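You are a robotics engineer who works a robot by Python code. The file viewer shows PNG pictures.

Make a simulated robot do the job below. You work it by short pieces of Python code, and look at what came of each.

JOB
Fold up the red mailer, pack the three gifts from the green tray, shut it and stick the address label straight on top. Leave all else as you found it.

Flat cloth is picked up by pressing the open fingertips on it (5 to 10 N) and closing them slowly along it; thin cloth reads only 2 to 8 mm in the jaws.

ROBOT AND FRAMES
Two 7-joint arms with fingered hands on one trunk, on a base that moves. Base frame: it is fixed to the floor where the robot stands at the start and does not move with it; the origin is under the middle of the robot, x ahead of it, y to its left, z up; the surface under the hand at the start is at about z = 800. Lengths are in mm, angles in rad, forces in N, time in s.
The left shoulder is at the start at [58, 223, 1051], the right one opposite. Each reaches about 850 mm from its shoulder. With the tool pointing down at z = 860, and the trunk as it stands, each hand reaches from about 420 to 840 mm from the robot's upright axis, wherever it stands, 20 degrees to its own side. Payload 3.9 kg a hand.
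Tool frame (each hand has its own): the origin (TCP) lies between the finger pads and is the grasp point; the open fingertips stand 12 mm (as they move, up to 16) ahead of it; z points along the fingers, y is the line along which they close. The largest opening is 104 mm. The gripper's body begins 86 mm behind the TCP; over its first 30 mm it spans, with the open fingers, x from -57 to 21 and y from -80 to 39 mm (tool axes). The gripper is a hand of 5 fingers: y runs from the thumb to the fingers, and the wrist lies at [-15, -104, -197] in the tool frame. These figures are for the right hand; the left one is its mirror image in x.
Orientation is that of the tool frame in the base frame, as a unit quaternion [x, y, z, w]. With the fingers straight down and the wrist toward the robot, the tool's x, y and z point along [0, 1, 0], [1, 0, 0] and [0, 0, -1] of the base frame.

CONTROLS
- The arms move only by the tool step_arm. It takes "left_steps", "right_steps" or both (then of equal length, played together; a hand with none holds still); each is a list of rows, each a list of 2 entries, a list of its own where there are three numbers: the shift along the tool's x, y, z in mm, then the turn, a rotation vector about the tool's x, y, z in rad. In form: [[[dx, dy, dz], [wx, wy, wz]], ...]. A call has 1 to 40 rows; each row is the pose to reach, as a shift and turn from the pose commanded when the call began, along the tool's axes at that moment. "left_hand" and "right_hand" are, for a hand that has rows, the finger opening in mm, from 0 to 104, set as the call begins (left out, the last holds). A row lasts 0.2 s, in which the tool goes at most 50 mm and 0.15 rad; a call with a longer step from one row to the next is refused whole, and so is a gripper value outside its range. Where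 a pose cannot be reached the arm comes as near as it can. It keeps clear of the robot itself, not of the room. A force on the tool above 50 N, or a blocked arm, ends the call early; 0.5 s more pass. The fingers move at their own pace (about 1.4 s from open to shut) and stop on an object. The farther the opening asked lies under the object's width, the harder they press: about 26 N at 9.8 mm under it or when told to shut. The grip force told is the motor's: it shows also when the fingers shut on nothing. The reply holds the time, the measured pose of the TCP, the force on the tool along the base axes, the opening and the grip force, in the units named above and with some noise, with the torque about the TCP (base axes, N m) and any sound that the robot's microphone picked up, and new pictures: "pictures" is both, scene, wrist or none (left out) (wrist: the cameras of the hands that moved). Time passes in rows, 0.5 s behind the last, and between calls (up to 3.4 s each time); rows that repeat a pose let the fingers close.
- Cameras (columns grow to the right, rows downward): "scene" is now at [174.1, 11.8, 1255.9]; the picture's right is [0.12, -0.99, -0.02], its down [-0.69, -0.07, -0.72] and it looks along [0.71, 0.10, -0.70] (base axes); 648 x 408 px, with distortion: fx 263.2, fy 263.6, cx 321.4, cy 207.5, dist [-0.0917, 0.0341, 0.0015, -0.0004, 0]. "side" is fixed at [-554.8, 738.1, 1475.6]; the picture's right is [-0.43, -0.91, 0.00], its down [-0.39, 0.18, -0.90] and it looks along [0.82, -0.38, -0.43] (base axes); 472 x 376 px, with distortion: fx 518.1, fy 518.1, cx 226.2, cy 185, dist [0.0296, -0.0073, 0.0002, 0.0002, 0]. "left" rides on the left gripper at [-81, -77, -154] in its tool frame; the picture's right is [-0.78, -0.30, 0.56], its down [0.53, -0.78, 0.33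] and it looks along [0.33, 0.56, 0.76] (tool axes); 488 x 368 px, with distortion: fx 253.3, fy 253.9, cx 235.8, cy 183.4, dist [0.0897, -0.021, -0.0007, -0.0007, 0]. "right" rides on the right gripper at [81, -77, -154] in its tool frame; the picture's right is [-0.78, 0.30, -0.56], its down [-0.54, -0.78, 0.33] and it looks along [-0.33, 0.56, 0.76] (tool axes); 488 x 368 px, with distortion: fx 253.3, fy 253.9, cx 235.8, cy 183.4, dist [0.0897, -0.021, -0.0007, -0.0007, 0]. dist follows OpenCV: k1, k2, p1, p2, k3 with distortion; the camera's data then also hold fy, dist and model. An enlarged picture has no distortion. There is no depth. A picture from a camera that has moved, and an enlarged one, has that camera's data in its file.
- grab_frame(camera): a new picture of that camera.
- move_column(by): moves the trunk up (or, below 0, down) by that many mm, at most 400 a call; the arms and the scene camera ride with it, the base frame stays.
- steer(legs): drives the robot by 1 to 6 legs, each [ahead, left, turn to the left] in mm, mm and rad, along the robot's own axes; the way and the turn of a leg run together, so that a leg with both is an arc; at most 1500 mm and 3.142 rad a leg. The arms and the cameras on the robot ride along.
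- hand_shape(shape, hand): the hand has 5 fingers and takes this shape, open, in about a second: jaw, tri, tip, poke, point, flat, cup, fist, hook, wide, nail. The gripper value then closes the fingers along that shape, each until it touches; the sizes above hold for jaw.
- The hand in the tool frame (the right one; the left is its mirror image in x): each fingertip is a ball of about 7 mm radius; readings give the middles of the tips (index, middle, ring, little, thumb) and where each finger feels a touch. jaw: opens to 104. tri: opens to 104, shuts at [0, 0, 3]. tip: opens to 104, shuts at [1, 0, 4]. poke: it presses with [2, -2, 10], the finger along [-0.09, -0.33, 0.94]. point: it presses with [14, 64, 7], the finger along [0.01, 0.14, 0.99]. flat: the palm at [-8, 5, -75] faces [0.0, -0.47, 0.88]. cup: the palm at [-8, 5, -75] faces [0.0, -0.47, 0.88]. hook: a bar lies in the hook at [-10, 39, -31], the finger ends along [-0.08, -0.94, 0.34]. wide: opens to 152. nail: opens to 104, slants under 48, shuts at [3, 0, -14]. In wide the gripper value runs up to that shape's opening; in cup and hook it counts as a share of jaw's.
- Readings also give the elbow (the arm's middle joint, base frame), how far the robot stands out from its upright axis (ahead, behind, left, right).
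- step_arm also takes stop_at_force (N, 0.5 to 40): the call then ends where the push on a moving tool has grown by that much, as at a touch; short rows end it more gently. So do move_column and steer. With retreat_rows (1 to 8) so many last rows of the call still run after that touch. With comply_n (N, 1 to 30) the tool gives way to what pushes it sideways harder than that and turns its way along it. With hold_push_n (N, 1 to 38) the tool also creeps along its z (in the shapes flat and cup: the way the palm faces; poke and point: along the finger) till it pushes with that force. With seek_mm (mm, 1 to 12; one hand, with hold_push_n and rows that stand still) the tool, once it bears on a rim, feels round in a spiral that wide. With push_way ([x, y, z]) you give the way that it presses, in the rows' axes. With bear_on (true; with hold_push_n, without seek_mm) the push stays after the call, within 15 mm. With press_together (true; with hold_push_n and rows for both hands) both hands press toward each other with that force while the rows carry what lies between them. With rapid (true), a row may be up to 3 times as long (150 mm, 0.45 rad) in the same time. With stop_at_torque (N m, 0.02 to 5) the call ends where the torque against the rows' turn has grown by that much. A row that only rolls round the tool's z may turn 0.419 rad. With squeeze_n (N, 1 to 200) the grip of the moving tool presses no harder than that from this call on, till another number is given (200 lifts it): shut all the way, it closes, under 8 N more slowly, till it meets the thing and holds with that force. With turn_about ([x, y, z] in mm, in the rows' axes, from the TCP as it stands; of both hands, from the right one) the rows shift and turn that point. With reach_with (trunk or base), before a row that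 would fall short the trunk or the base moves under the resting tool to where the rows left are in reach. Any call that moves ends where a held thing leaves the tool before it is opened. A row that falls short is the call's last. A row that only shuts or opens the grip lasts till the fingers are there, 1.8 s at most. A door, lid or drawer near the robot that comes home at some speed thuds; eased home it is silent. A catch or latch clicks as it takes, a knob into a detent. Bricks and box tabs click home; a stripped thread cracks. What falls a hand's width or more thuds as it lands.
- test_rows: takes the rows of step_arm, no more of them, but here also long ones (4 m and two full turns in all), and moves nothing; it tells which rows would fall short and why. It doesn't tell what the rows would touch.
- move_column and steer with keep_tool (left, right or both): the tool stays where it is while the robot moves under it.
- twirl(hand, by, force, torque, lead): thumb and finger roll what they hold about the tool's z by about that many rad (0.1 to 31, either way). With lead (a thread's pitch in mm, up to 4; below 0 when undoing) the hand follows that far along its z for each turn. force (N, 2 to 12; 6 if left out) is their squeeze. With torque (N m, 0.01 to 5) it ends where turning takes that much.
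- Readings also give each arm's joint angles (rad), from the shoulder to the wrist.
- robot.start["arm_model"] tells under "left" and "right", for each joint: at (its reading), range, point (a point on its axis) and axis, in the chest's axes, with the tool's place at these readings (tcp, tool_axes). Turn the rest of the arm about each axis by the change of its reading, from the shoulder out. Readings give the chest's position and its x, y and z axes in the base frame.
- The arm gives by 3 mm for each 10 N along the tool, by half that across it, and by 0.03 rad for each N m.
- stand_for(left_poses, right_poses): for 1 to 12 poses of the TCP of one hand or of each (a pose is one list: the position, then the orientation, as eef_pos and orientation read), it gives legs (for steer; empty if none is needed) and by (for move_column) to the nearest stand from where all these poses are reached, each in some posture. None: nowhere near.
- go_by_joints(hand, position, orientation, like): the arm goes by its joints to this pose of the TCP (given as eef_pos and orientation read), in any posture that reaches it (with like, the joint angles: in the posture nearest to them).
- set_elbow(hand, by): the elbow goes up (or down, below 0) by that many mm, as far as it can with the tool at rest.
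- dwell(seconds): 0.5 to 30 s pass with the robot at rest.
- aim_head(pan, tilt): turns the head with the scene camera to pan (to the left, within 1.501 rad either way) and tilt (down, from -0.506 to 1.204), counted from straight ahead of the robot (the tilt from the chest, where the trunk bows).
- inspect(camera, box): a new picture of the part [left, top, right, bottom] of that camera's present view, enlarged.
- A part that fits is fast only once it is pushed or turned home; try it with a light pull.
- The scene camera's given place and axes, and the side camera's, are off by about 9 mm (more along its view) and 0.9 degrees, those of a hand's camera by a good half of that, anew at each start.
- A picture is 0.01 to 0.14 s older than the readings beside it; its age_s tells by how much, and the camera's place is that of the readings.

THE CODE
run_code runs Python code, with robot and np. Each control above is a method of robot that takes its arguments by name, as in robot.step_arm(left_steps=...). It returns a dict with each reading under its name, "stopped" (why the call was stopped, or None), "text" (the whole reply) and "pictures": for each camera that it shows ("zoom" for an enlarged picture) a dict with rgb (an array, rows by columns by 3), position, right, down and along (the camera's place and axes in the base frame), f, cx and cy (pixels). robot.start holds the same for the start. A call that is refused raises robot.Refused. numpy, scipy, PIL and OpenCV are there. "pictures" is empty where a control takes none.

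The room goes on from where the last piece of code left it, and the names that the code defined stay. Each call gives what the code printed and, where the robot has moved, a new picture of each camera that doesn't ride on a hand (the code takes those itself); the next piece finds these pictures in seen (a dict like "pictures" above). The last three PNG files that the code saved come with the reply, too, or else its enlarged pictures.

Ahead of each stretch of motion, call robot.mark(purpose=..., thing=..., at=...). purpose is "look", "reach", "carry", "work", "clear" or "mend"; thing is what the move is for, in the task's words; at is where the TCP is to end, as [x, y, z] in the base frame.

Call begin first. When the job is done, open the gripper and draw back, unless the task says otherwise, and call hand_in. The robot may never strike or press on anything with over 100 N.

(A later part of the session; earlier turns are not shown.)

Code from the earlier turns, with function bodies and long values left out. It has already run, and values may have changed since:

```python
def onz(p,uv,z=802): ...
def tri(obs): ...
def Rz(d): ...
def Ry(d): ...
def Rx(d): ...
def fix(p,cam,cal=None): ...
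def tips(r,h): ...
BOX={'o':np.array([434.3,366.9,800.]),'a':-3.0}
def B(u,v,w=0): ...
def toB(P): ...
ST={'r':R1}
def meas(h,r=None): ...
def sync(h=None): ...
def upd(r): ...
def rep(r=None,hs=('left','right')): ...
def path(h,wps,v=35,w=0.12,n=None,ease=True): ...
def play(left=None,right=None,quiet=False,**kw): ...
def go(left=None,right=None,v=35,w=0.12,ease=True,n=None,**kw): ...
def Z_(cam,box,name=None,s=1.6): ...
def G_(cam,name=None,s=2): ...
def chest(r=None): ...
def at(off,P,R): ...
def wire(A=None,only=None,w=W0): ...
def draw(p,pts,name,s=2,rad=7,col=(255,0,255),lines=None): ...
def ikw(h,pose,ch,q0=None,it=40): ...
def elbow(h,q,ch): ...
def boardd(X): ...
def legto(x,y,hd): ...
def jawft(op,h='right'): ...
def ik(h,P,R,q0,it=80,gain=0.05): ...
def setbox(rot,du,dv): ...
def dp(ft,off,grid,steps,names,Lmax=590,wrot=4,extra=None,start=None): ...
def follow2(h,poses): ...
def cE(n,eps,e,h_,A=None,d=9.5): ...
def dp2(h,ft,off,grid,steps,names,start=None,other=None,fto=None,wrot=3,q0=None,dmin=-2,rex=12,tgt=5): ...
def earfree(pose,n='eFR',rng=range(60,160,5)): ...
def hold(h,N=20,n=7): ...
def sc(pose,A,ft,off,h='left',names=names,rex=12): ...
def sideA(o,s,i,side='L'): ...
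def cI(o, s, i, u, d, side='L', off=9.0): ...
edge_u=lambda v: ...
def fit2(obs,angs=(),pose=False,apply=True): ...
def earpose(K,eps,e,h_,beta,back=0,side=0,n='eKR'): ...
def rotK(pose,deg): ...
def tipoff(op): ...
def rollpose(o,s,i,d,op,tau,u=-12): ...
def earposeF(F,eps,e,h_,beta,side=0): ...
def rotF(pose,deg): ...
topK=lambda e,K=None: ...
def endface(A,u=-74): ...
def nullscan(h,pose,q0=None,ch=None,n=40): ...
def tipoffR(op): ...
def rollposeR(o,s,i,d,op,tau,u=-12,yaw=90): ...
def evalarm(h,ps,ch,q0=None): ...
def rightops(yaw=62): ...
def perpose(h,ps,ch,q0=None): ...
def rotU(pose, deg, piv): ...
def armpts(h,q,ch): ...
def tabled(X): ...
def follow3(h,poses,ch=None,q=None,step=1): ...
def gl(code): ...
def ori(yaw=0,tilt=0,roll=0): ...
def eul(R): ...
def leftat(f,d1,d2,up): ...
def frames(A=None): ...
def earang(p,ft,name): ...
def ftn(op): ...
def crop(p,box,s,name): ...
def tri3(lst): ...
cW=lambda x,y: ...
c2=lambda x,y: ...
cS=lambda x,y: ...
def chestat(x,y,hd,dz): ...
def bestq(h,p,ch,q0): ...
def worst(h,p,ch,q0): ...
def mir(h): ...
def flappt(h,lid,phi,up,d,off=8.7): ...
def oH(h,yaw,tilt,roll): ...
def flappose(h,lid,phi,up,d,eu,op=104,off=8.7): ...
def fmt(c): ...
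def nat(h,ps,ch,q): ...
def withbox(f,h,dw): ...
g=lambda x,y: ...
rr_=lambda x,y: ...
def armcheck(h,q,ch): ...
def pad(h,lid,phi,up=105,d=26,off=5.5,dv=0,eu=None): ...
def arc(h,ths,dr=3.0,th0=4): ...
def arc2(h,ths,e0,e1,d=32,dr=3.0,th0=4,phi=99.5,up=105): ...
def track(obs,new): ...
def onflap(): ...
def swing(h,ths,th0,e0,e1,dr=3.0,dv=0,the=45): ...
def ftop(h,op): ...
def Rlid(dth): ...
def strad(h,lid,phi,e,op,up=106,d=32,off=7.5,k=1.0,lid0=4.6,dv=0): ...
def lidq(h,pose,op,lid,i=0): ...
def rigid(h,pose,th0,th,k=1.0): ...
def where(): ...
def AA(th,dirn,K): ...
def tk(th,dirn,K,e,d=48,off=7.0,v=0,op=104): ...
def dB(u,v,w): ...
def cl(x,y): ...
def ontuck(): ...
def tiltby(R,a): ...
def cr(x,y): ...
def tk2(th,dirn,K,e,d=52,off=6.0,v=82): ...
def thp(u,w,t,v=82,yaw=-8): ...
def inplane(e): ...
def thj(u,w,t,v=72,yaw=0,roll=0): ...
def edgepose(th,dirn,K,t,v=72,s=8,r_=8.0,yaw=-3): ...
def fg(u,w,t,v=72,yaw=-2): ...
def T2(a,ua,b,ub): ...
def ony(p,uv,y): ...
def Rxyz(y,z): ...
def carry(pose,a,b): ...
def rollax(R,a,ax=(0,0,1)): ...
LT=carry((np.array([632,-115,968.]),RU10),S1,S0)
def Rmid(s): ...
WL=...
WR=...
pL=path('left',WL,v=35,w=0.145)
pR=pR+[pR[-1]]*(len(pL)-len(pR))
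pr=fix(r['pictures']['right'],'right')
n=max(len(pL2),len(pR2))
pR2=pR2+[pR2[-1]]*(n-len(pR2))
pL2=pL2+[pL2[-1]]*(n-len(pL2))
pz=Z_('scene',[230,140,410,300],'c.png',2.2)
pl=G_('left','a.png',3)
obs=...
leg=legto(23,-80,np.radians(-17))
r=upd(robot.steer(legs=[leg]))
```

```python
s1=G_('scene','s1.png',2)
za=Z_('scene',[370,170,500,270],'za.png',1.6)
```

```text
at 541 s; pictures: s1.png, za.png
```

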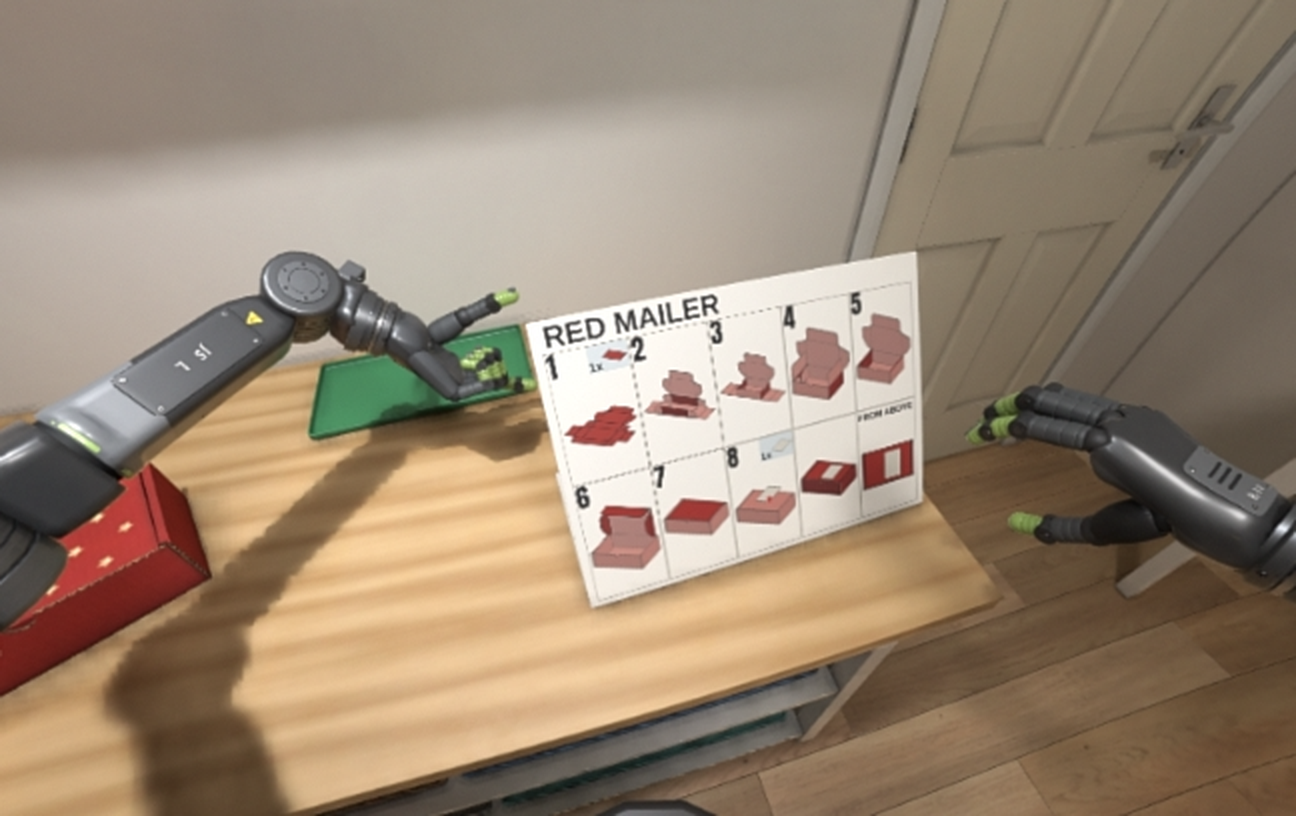

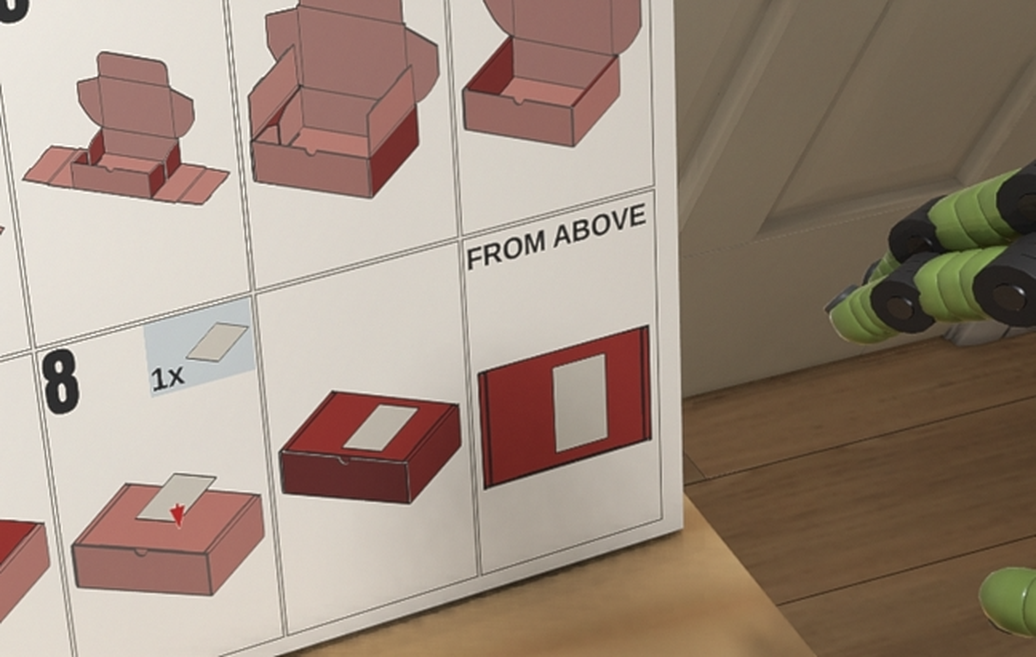

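```python
zb=Z_('scene',[422,208,466,252],'zb.png',1.6)
zc=Z_('scene',[392,218,436,256],'zc.png',1.6)
print(zb['rgb'].shape, zc['rgb'].shape)
```

```text
(411, 648, 3) (411, 648, 3)
at 543 s; pictures: zb.png, zc.png
```

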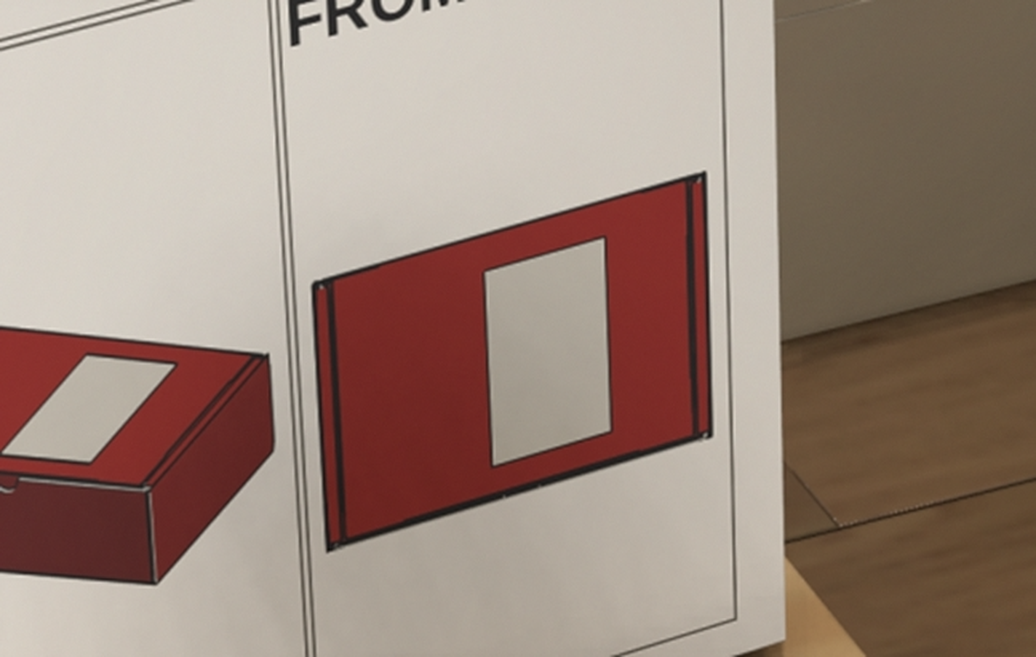

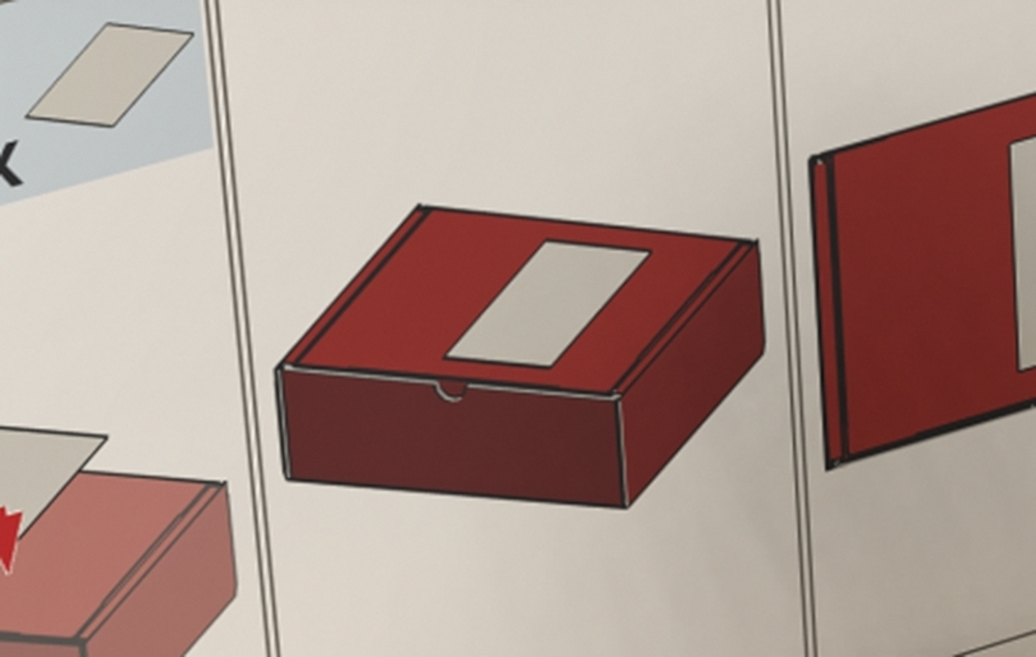

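```python
import cv2
src=np.float32([(313,283),(706,172),(711,437),(328,552)]); dst=np.float32([(80,123),(80,-123),(-80,-123),(-80,123)])
Hm=cv2.getPerspectiveTransform(src,dst)
lab=cv2.perspectiveTransform(np.float32([[(484,271),(605,237),(611,432),(493,467)]]),Hm)[0]
print(lab.round(1),lab.mean(0))
l1=G_('left','l1.png',2.5)
print(l1['position'],l1['along'])
zl=Z_('left',[230,100,400,230],'zl.png',2)
```

```text
[[ 59.   18.4]
 [ 58.7 -57.9]
 [-58.7 -58.2]
 [-58.6  17.7]] [  0.1 -20. ]
[ 723.6   23.5 1024.3] [-0.4 -0.8 -0.5]
at 546 s; pictures: l1.png, zl.png
```

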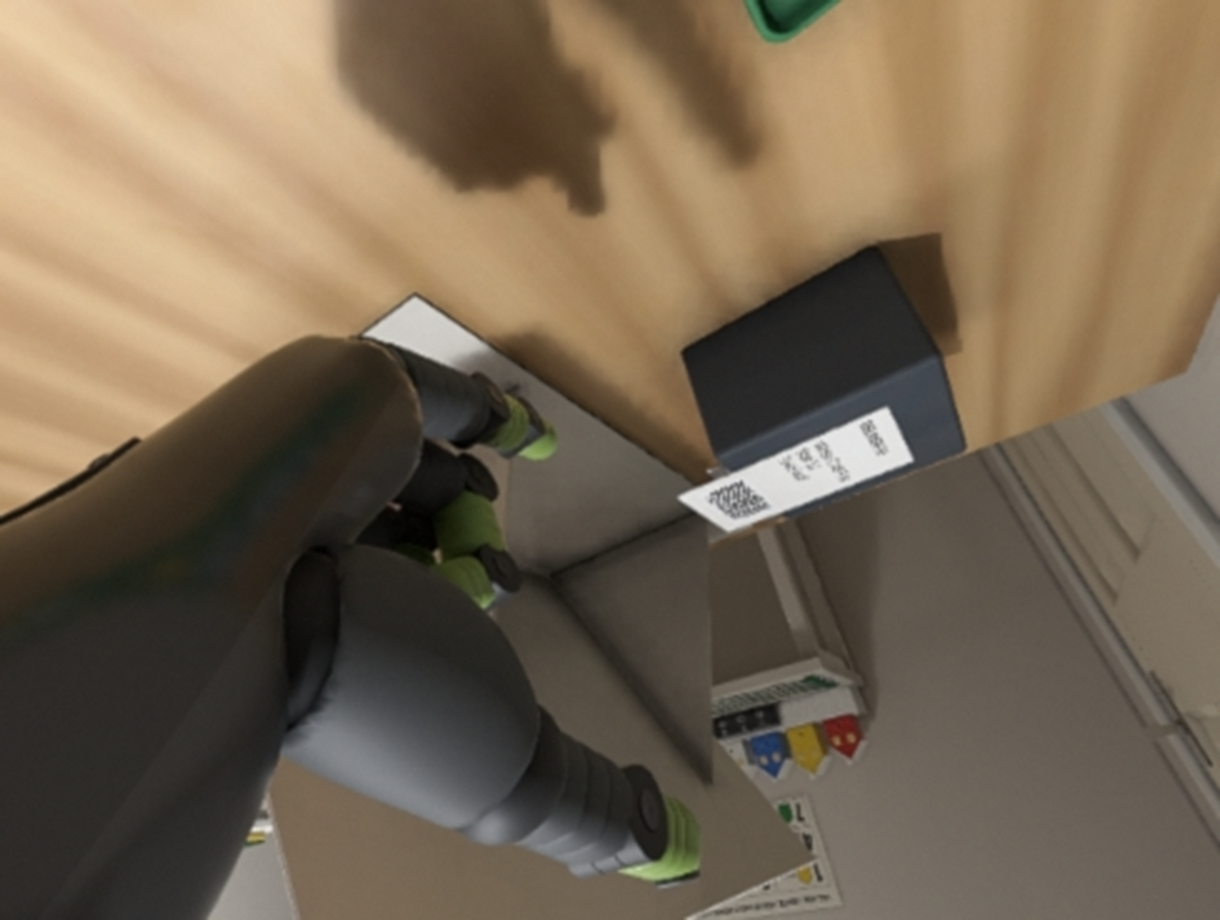

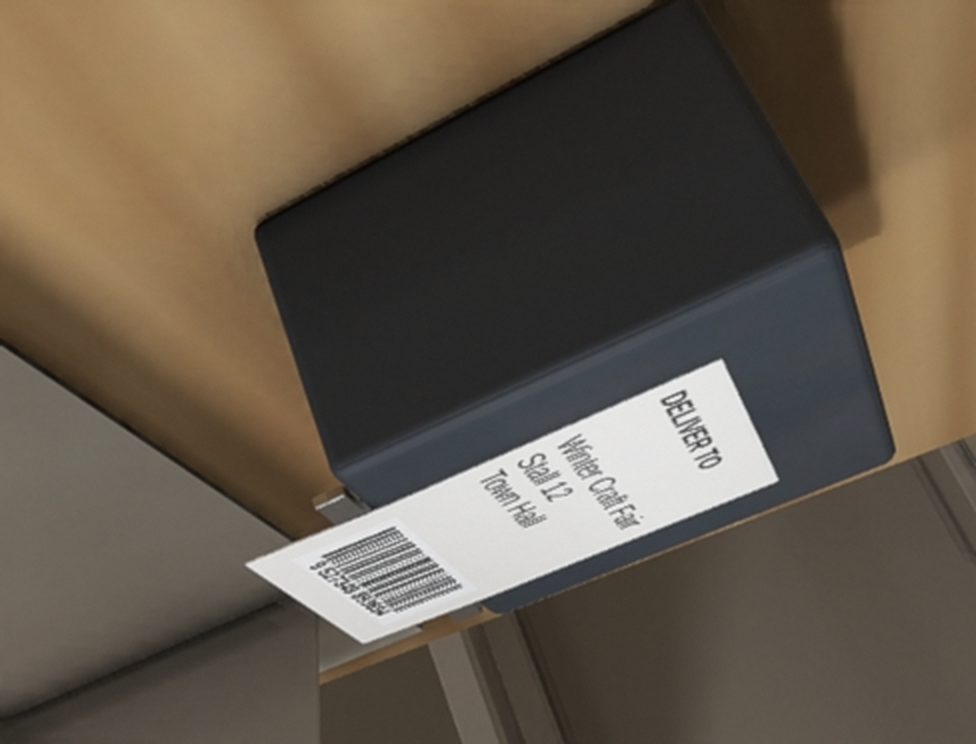

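```python
np.set_printoptions(precision=1,suppress=True)
cs={'FL':(246,566),'FR':(363,643),'BR':(779,480),'BL':(722,359)}
for z in (870,874.5,880):
    Pq={k:onz(zl,np.array(v)/2,z) for k,v in cs.items()}
    print(z,{k:v.round(1).tolist() for k,v in Pq.items()})
    print(' L',np.linalg.norm(Pq['FL']-Pq['BL']),np.linalg.norm(Pq['FR']-Pq['BR']),'W',np.linalg.norm(Pq['FL']-Pq['FR']),np.linalg.norm(Pq['BL']-Pq['BR']))
b0=onz(zl,np.array((256,228))/2,800.3); print('block bottom FL',b0)
print('top FL on y',ony(zl,np.array((336,472))/2,b0[1]))
b1=onz(l1,np.array((878,245))/2.5,800.3); print('block bottom BL',b1)
print('top BL on y',ony(zl,np.array((835,245))/2,b1[1]))
for nm,v in (('topBR',(893,460)),('topFR',(495,612)),('barL1',(314,497)),('barL2',(316,508)),('barL3',(345,492))): print(nm,onz(zl,np.array(v)/2,874))
```

```text
870 {'FL': [599.6, -291.0, 870.0], 'FR': [597.2, -369.1, 870.0], 'BR': [715.6, -375.7, 870.0], 'BL': [718.0, -296.0, 870.0]}
 L 118.51692401702859 118.55987385886442 W 78.19006074105758 79.7514007333259
874.5 {'FL': [603.2, -281.8, 874.5], 'FR': [600.9, -357.7, 874.5], 'BR': [715.8, -364.0, 874.5], 'BL': [718.2, -286.6, 874.5]}
 L 115.05988051061168 115.1015775400492 W 75.90931945458641 77.42511641301071
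880 {'FL': [607.6, -270.6, 880.0], 'FR': [605.4, -343.7, 880.0], 'BR': [716.1, -349.8, 880.0], 'BL': [718.4, -275.3, 880.0]}
 L 110.8346051138799 110.87477092816401 W 73.12174677112144 74.58188002151446
block bottom FL [ 637.9 -263.   800.3]
top FL on y [ 637.6 -263.   871.8]
block bottom BL [ 747.  -268.6  800.3]
top BL on y [ 745.8 -268.6  870.9]
topBR [ 741.3 -382.8  874. ]
topFR [ 634.7 -375.8  874. ]
barL1 [ 630.2 -265.2  874. ]
barL2 [ 628.1 -270.6  874. ]
barL3 [ 636.1 -269.5  874. ]
at 546 s; pictures: none, as the robot has not moved
```

```python
RB0=Rxyz([0,0,-1],[0,-1,0])
print(Ry(30)@[1,0,0])
aL=-2.4; CL=np.array([659.7,-322.5,873.3])
def LP(s,t,h=0): return CL+Rz(aL)@np.array([s,t,h],float)
REL=4   # hand yaw relative to square
def RLh(a,p): return Rz(a)@Ry(p)@Rz(REL)@RB0
PIN=np.array([-1,0,4.])
g0=at(PIN,LP(-47,7),RLh(aL,0))
pre=(g0[0]-g0[1][:,2]*75+[0,0,3],g0[1])
pk=at(PIN,LP(-47+20,7,64),RLh(aL,35))
print(g0[0],pre[0],pk[0])
ch=chest()
ps=path('left',[pre,g0,pk],v=20)
q=follow3('left',ps,ch); 
qq=np.array(ST['r']['left_joint angles'])
for p in ps:
    qq,m=ikw('left',p,ch,qq,20); X,rr=armpts('left',qq,ch); print('%.0f'%(boardd(X)-rr).min(),end=' ')
print(np.round(qq,2))
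np.set_printoptions(precision=2,suppress=True)
# placement
for st in [(23,236,16,75),(23,190,16,75),(23,150,14,75),(23,236,16,30),(23,190,16,30),(23,190,16,0),(23,100,10,75),(23,100,16,40)]:
    ch2=chestat(st[0],st[1],np.radians(st[2]),st[3])
    pl=at(PIN,B(-58+11+12,-13,78+50),RLh(BOX['a'],28))
    q2,m=ikw('left',pl,ch2,qq,60); X,rr=armpts('left',q2,ch2)
    print(st,'m %.2f'%m,q2,'wall',round((878-X[:,1]-rr).min()),elbow('left',q2,ch2))
np.set_printoptions(precision=1,suppress=True)
```

```text
[ 0.9  0.  -0.5]
[ 611.9 -309.6  873.3] [ 609.8 -234.6  876.3] [ 632.1 -310.4  938. ]
left 0.94/538/186 0.98/541/180 1.02/545/174 1.07/550/168 1.11/557/159 1.11/564/148 1.08/574/139 1.04/584/132 1.01/595/128 0.95/612/127 0.89/635/126 0.82/655/125 0.79/665/125 0.77/673/129 0.74/682/137 0.71/692/146 0.68/702/156 0.65/714/166 0.61/728/177 0.50/745/187 elbow [ 426.9   54.  1063.8]
162 153 144 134 125 115 103 91 78 65 51 43 41 45 49 50 51 52 50 47 [ 1.4  0.2 -1.2  0.5 -0.9  1.3 -0.7]
(23, 236, 16, 75) m 0.88 [ 1.27  0.6  -1.26  1.34 -0.99  1.13 -0.63] wall 113 [ 192.21  693.26 1035.98]
(23, 190, 16, 75) m 0.79 [ 1.26  0.65 -1.23  1.26 -0.95  1.22 -0.72] wall 149 [ 181.67  657.14 1038.71]
(23, 150, 14, 75) m 0.72 [ 1.25  0.73 -1.2   1.22 -0.92  1.29 -0.79] wall 177 [ 176.79  629.18 1042.4 ]
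(23, 236, 16, 30) m 0.88 [ 1.38  0.67 -1.24  1.49 -0.99  1.13 -0.49] wall 91 [ 202.36  714.84 1006.37]
(23, 190, 16, 30) m 0.79 [ 1.38  0.72 -1.21  1.42 -0.95  1.22 -0.58] wall 127 [ 188.75  679.33 1007.96]
(23, 190, 16, 0) m 0.78 [ 1.45  0.76 -1.19  1.5  -0.94  1.23 -0.5 ] wall 115 [195.33 691.26 987.59]
(23, 100, 10, 75) m 0.64 [ 1.22  0.87 -1.17  1.17 -0.87  1.37 -0.87] wall 211 [ 174.57  594.63 1048.96]
(23, 100, 16, 40) m 0.59 [ 1.36  0.76 -1.17  1.17 -0.89  1.42 -0.8 ] wall 211 [ 174.48  595.26 1021.66]
at 546 s; pictures: none, as the robot has not moved
```

```python
pre=(g0[0]-g0[1][:,2]*58+[0,0,1],g0[1])
mid=(pre[0]+np.array([4,45,22.]),pre[1])
robot.mark(purpose='reach',thing='address label',at=g0[0].tolist())
r=go(left=[mid,pre],v=26,left_hand=34)
print(meas('left')[0],pre[0]); print(np.array(r['left_fingertips']))
l2=G_('left','l2.png',2.5)
```

```text
left tcpB [-238.9 -634.1   73.5] F [-0.9  0.6  0.1] w 33.0 g 0.1 elbB [-236.3 -151.8  215.3] marg 0.96
  > left joints allow a turn about the tool's z of: [2.793, -1.047]
[ 612.7 -250.3  873.5] [ 610.3 -251.6  874.3]
[[ -0.2  24.2   4. ]
 [  9.6  -3.8 -48.2]
 [ 24.1  -7.  -54.4]
 [ 35.9  -8.6 -62.5]
 [ -0.6 -24.6   3.4]]
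at 548 s; pictures: scene, side, l2.png
```

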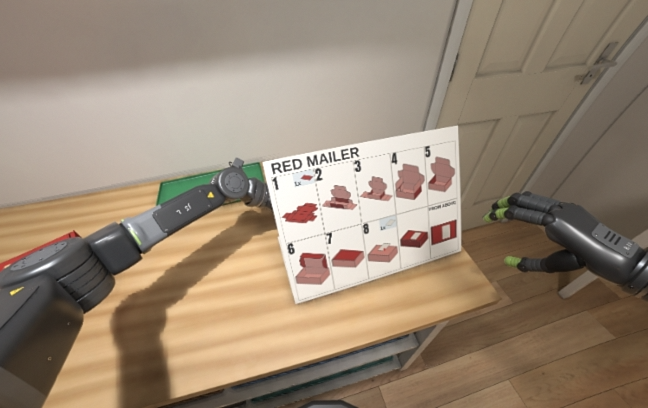

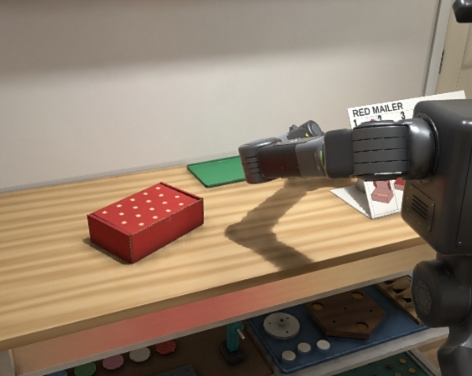

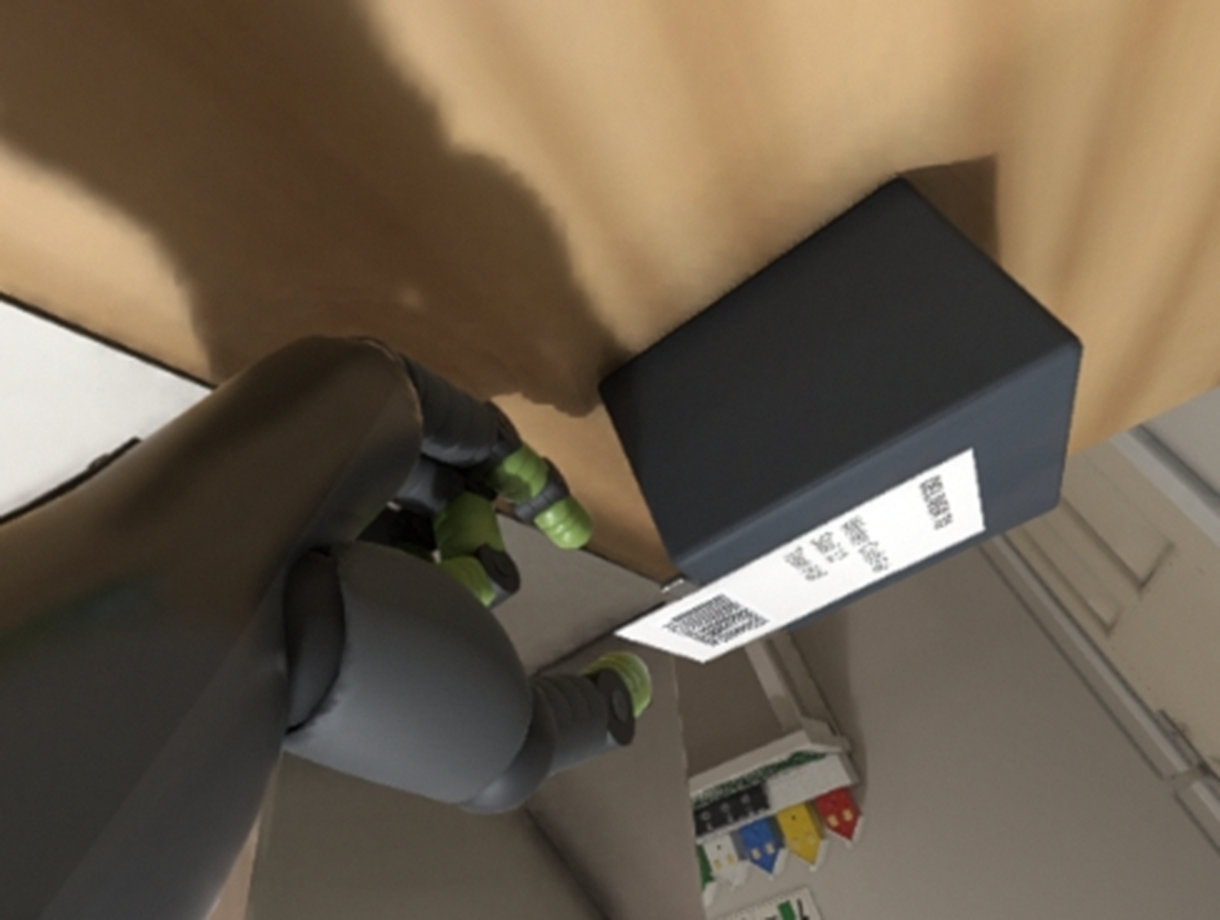

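```python
zl2=Z_('left',[205,150,415,310],'zl2.png',2.5)
print(meas('left')[0], zl2['position'])
```

```text
[ 612.7 -250.3  873.5] [691.8 -96.7 940.9]
at 548 s; pictures: zl2.png
```

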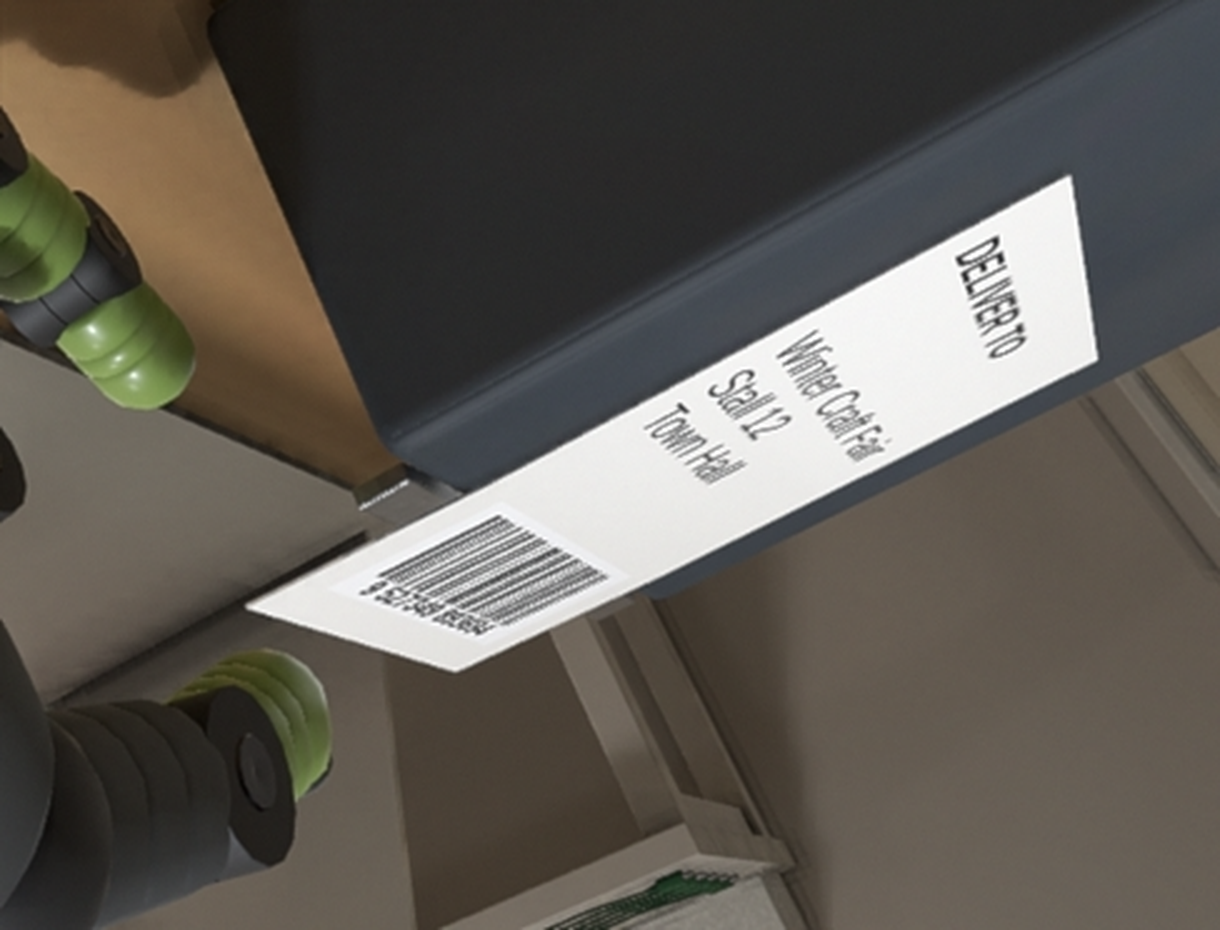

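```python
cs2={'FL':(245,607),'FR':(457,672),'BR':(1098,359),'BL':(1071,175)}
for k in cs: print(k,T2(zl,np.array(cs[k])/2,zl2,np.array(cs2[k])/2.5))
for z in (870,872,874):
    Pq={k:onz(zl2,np.array(v)/2.5,z) for k,v in cs2.items()}
    print(z,{k:v.round(1).tolist() for k,v in Pq.items()})
    print(' L %.1f %.1f W %.1f %.1f'%(np.linalg.norm(Pq['FL']-Pq['BL']),np.linalg.norm(Pq['FR']-Pq['BR']),np.linalg.norm(Pq['FL']-Pq['FR']),np.linalg.norm(Pq['BL']-Pq['BR'])))
print('bar',T2(zl,np.array((316,508))/2,zl2,np.array((361,510))/2.5), onz(zl2,np.array((361,510))/2.5,872))
print('blk',onz(l2,np.array((599,385))/2.5,800.3),onz(l2,np.array((900,177))/2.5,800.3))
_=draw(zl2,tips(ST['r'],'left'),'d.png',2.5)
print(tips(ST['r'],'left'))
```

```text
FL (array([ 599.5, -289. ,  870.2]), 1.0)
FR (array([ 598.2, -365.4,  871.4]), 0.2)
BR (array([ 716.3, -365.4,  873.5]), 0.7)
BL (array([ 718.6, -286.6,  873.8]), 0.8)
870 {'FL': [599.2, -287.7, 870.0], 'FR': [596.1, -370.6, 870.0], 'BR': [717.9, -377.4, 870.0], 'BL': [720.4, -295.1, 870.0]}
 L 121.4 122.0 W 82.9 82.4
872 {'FL': [601.8, -282.3, 872.0], 'FR': [598.8, -362.8, 872.0], 'BR': [717.2, -369.5, 872.0], 'BL': [719.6, -289.5, 872.0]}
 L 118.0 118.5 W 80.6 80.1
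874 {'FL': [604.4, -277.0, 874.0], 'FR': [601.5, -355.1, 874.0], 'BR': [716.4, -361.6, 874.0], 'BL': [718.8, -283.9, 874.0]}
 L 114.6 115.1 W 78.2 77.8
bar (array([ 625. , -278.7,  869.6]), 0.5) [ 627. -272.  872.]
blk [ 638.5 -260.   800.3] [ 746.  -263.3  800.3]
[[ 613.  -254.4  849.3]
 [ 601.7 -202.4  877.2]
 [ 587.1 -196.6  880.3]
 [ 575.  -188.8  881.9]
 [ 613.4 -253.6  898.1]]
at 548 s; pictures: d.png
```

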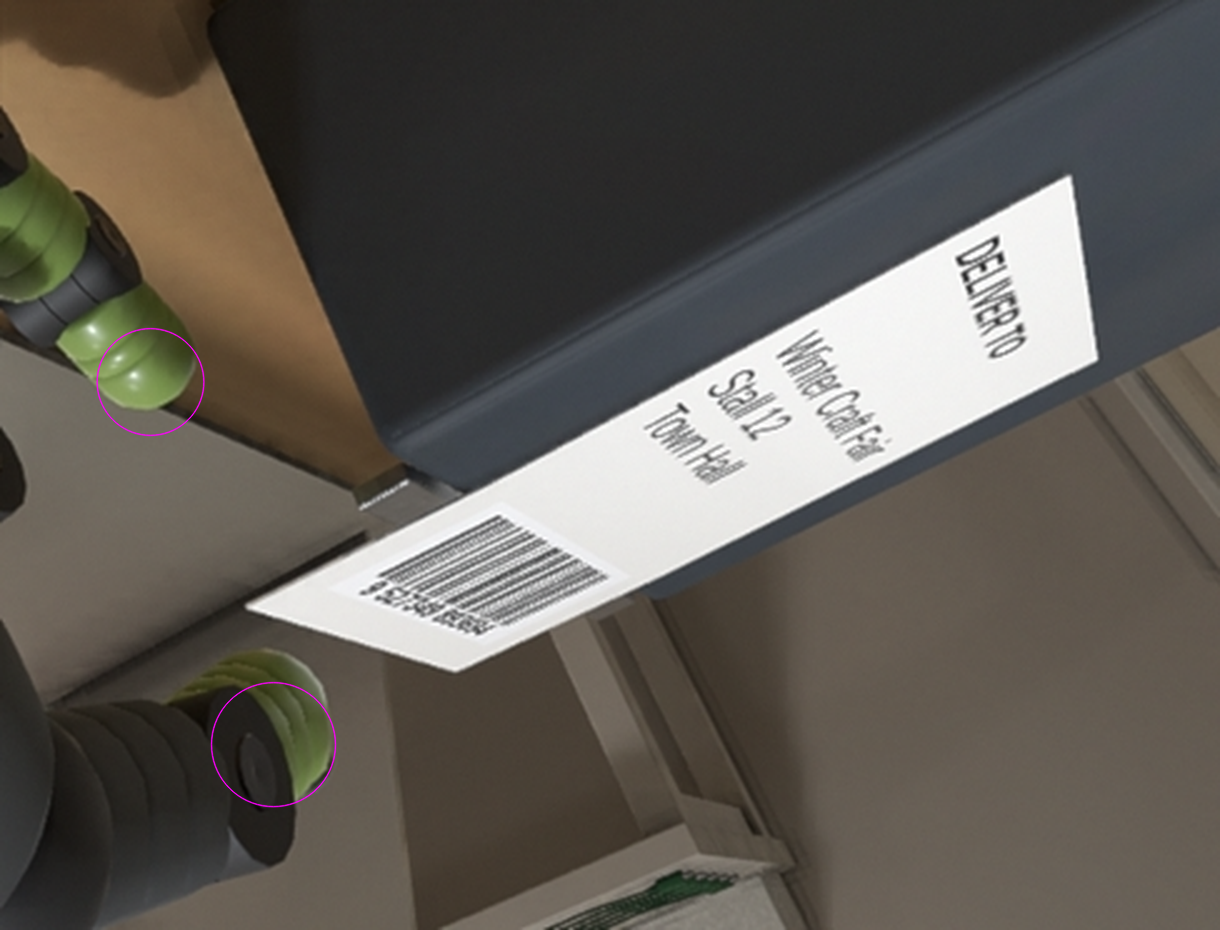

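```python
g0=(np.array([609.0,-311.5,874.3]),g0[1])
robot.mark(purpose='reach',thing='address label',at=g0[0].tolist())
r=go(left=[g0],v=16)
print(meas('left')[0]); print(tips(r,'left')[[0,4]])
zl3=Z_('left',[190,150,430,330],'zl3.png',2.2)
```

```text
left tcpB [-266.6 -687.6   72.9] F [-0.4 -0.8  0.8] w 33.0 g 0.1 elbB [-252.9 -204.8  211.1] marg 0.80
  > left joints allow a turn about the tool's z of: [0.524, -0.698]
[ 609.7 -310.5  872.9]
[[ 610.  -314.5  848.7]
 [ 610.4 -313.8  897.5]]
at 550 s; pictures: scene, side, zl3.png
```

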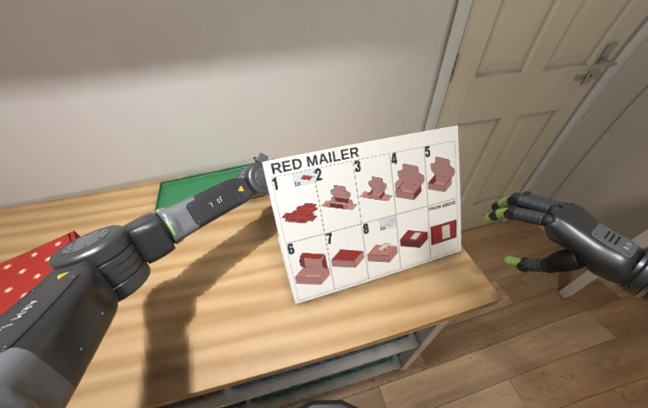

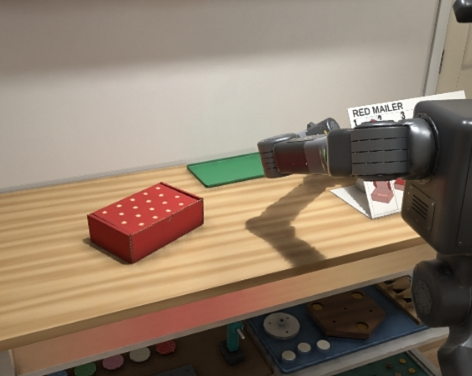

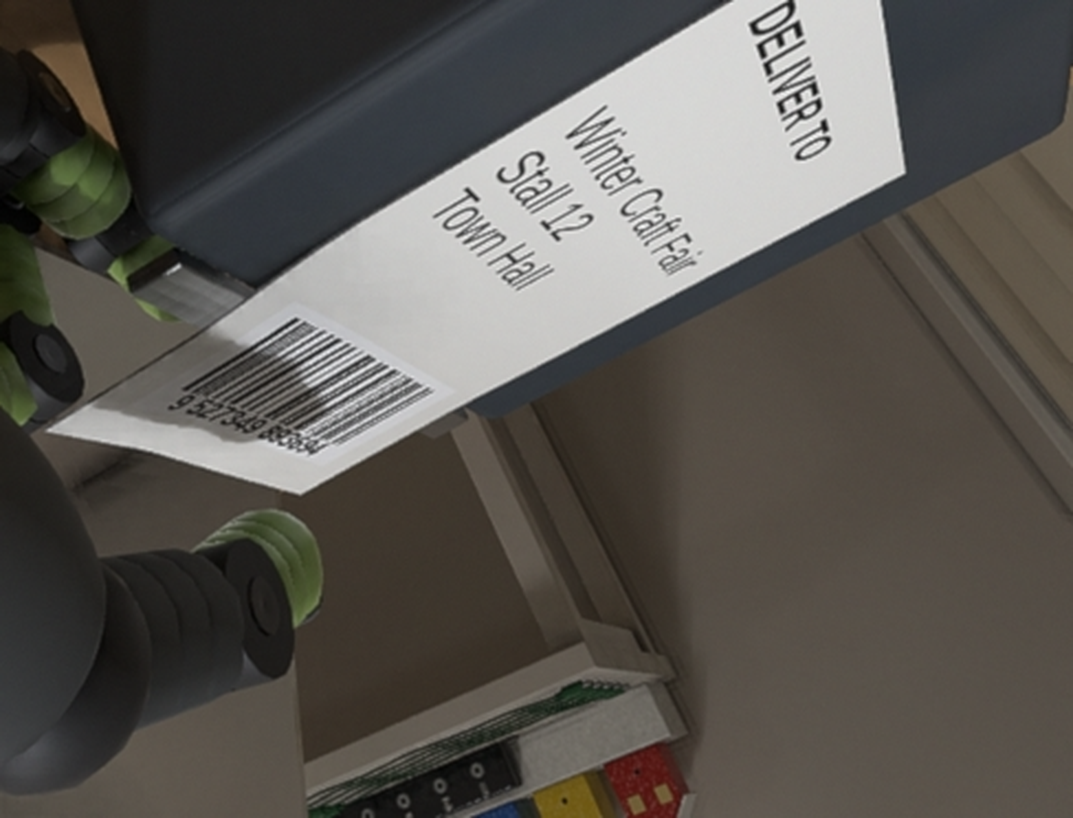

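```python
cs3={'FL':(47,432),'FR':(301,494),'BR':(906,172)}
for k in cs3: print(k,tri([(zl,np.array(cs[k])/2),(zl2,np.array(cs2[k])/2.5),(zl3,np.array(cs3[k])/2.2)]))
print('bar',T2(zl2,np.array((361,510))/2.5,zl3,np.array((133,291))/2.2))
print('pinch px',onz(zl3,np.array((208,415))/2.2,872))
```

```text
FL (array([ 604.4, -276.6,  876.5]), [0.8776805125137125, 2.3074654376035735, 2.216402252603027])
FR (array([ 601.9, -352.8,  875.8]), [0.7619610130137199, 1.3202955055525083, 1.2988459338706397])
BR (array([ 716.3, -365. ,  873.4]), [0.8354019539847868, 0.5272346303550866, 0.45671972669889854])
bar (array([ 630.6, -261.6,  876.3]), 0.3)
pinch px [ 608.6 -312.   872. ]
at 550 s; pictures: none, as the robot has not moved
```

```python
g1=(g0[0]+np.array([3,0,0.7]),g0[1])
robot.mark(purpose='reach',thing='address label',at=g1[0].tolist())
r=play(left=[g1]*4,left_hand=0,squeeze_n=15)
print(meas('left')[0]); print(np.array(r['left_fingertips']))
zl4=Z_('left',[180,110,470,330],'zl4.png',2.2)
```

```text
left tcpB [-263.8 -688.3   74.6] F [-1.2 -0.4 -0.3] w 0.2 g 0.0 elbB [-252.9 -204.8  211.1] marg 0.79
  > left_touch: [[-1.0, -1.5, 4.8], -, -, -, -]
  > left joints allow a turn about the tool's z of: [0.524, -0.698]
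[ 612.6 -310.   874.6]
[[ -1.7   4.1   4.3]
 [  9.6  -3.8 -48.2]
 [ 24.1  -7.  -54.4]
 [ 35.9  -8.6 -62.5]
 [  0.5  -9.3   3. ]]
at 551 s; pictures: scene, side, zl4.png
```

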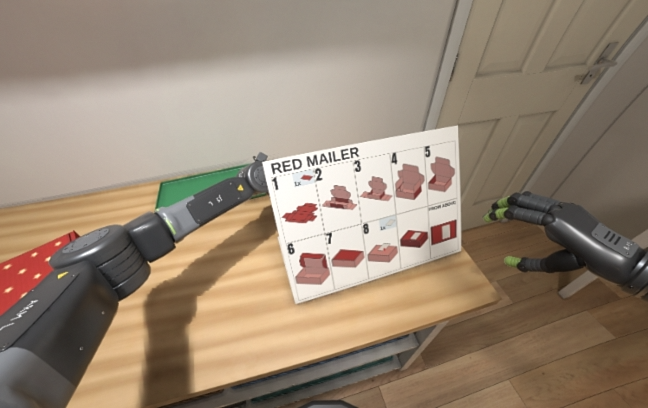

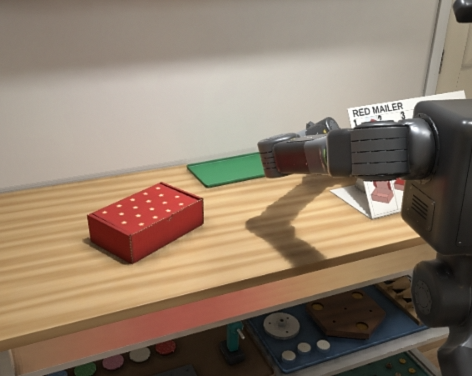

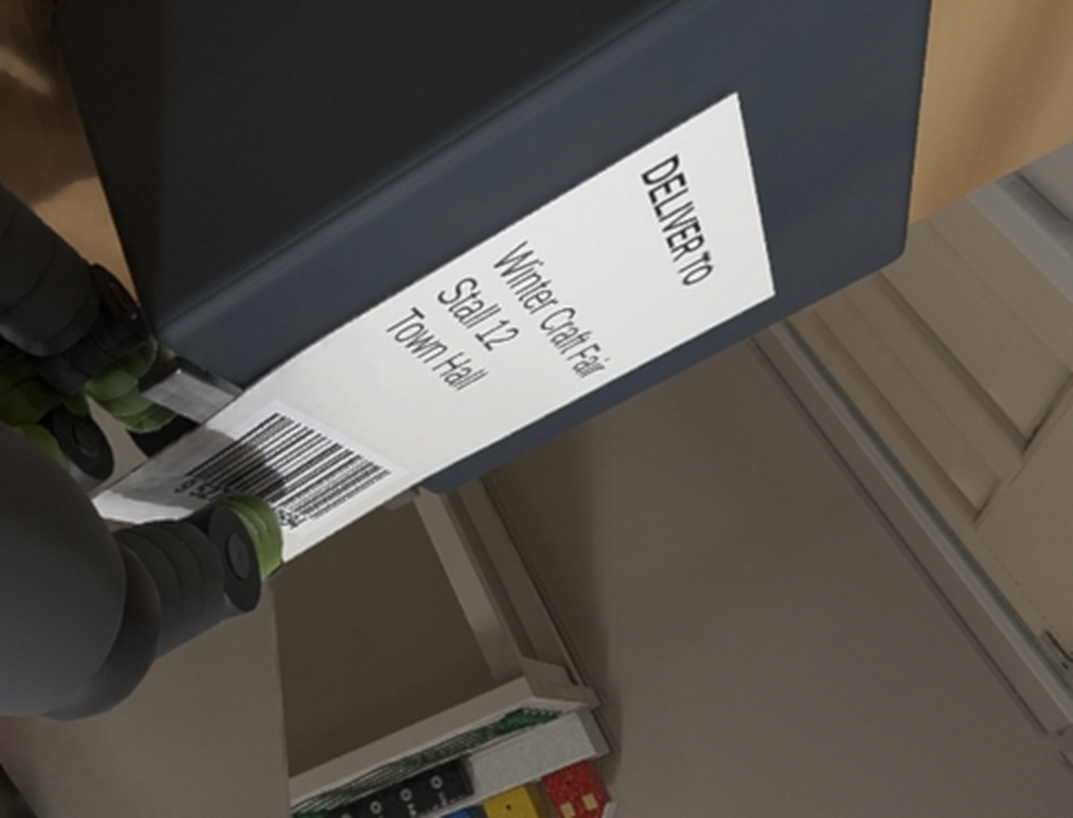

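```python
rr_=robot.grab_frame(camera='left'); print(rr_['text'][:1500]); print(rr_.keys())
```

```text
taken
dict_keys(['stopped', 'text', 'taken', 'pictures'])
at 551 s; pictures: none, as the robot has not moved
```

```python
PIN=np.array([-0.6,-2.5,3.7])
P0l=g1[0]+g1[1]@PIN
def peel(dx,dz,p): return at(PIN,P0l+Rz(aL)@np.array([dx,0,dz],float),RLh(aL,p))
robot.mark(purpose='work',thing='address label',at=peel(34,105,35)[0].tolist())
r=go(left=[peel(1,7,12),peel(7,22,28)],v=5,w=0.09)
print(meas('left')[0]); print(np.array(r['left_fingertips'])[[0,4]])
l5=G_('left','l5.png',2.5)
```

```text
left tcpB [-258.1 -691.    96.3] F [-0.4 -0.6  0.3] w 0.1 g 15.1 elbB [-270.5 -247.9  231.7] marg 0.65
  > left_touch: [[-0.5, -2.5, 3.5], -, -, -, [-1.5, -2.6, 2.6]]
  > left joints allow a turn about the tool's z of: [1.571, -0.175]
[ 618.9 -310.1  896.3]
[[-1.9  1.4  2.6]
 [ 0.9 -7.1  1.6]]
at 553 s; pictures: scene, side, l5.png
```

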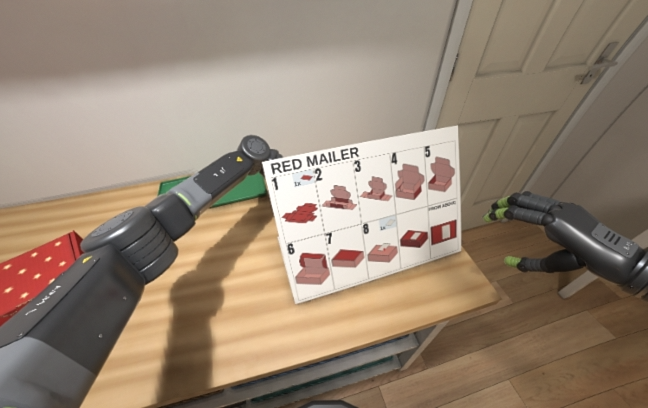

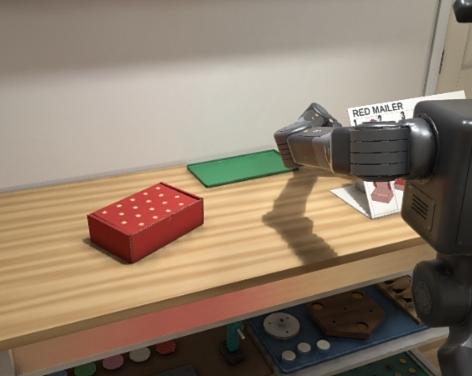

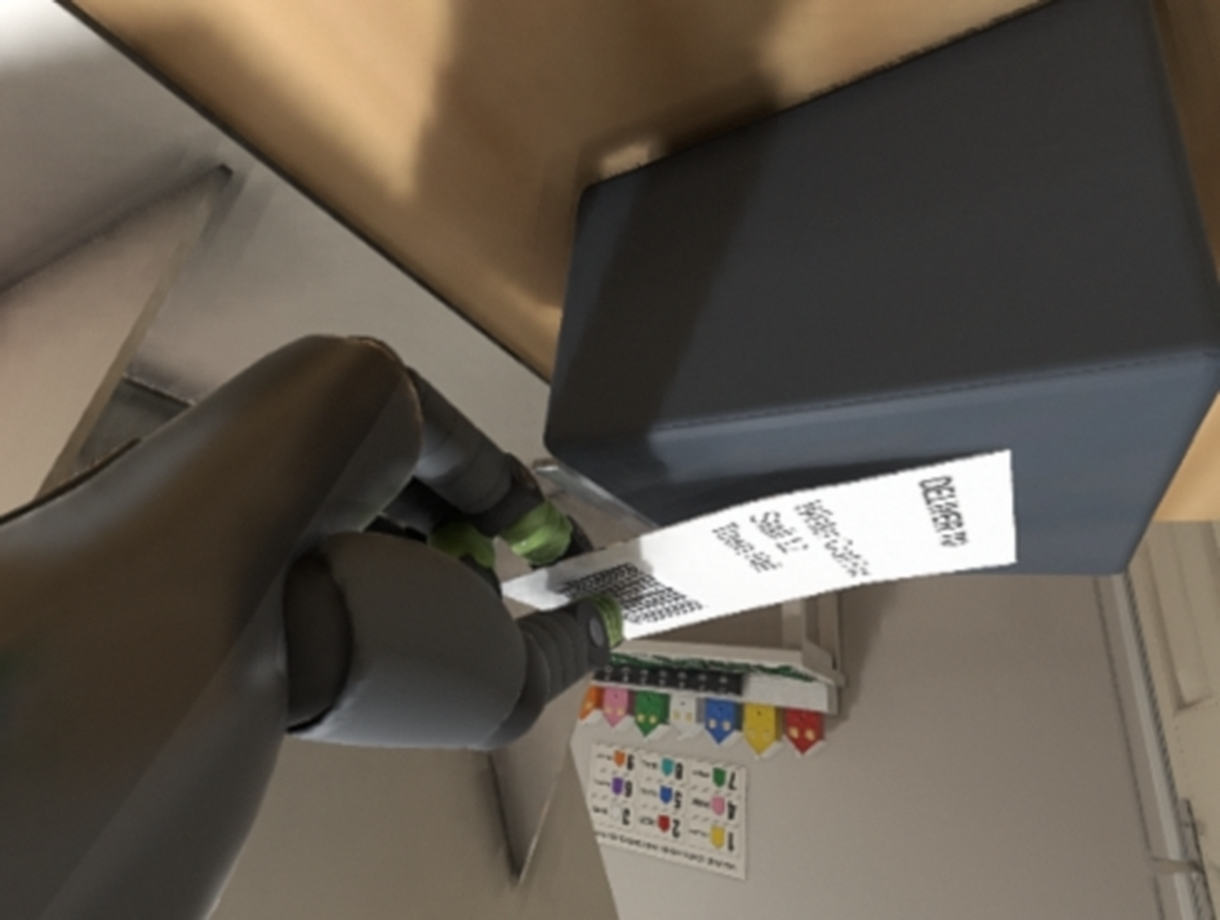

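```python
r=go(left=[peel(17,52,33),peel(22,80,35),peel(22,105,35)],v=9,w=0.09)
print(meas('left')[0]); print(np.array(r['left_fingertips'])[[0,4]])
l6=G_('left','l6.png',2.5)
```

```text
left tcpB [-246.1 -698.7  179.9] F [-0.2 -0.   0.9] w 0.1 g 14.9 elbB [-268.4 -273.6  278.7] marg 0.59
  > left_touch: [[-1.2, -2.1, 3.3], -, -, -, [-1.1, -2.4, 3.2]]
  > left joints allow a turn about the tool's z of: [1.92, -0.175]
[ 633.  -312.1  979.9]
[[-1.9  1.4  2.6]
 [-0.2 -6.9  1.7]]
at 555 s; pictures: scene, side, l6.png
```

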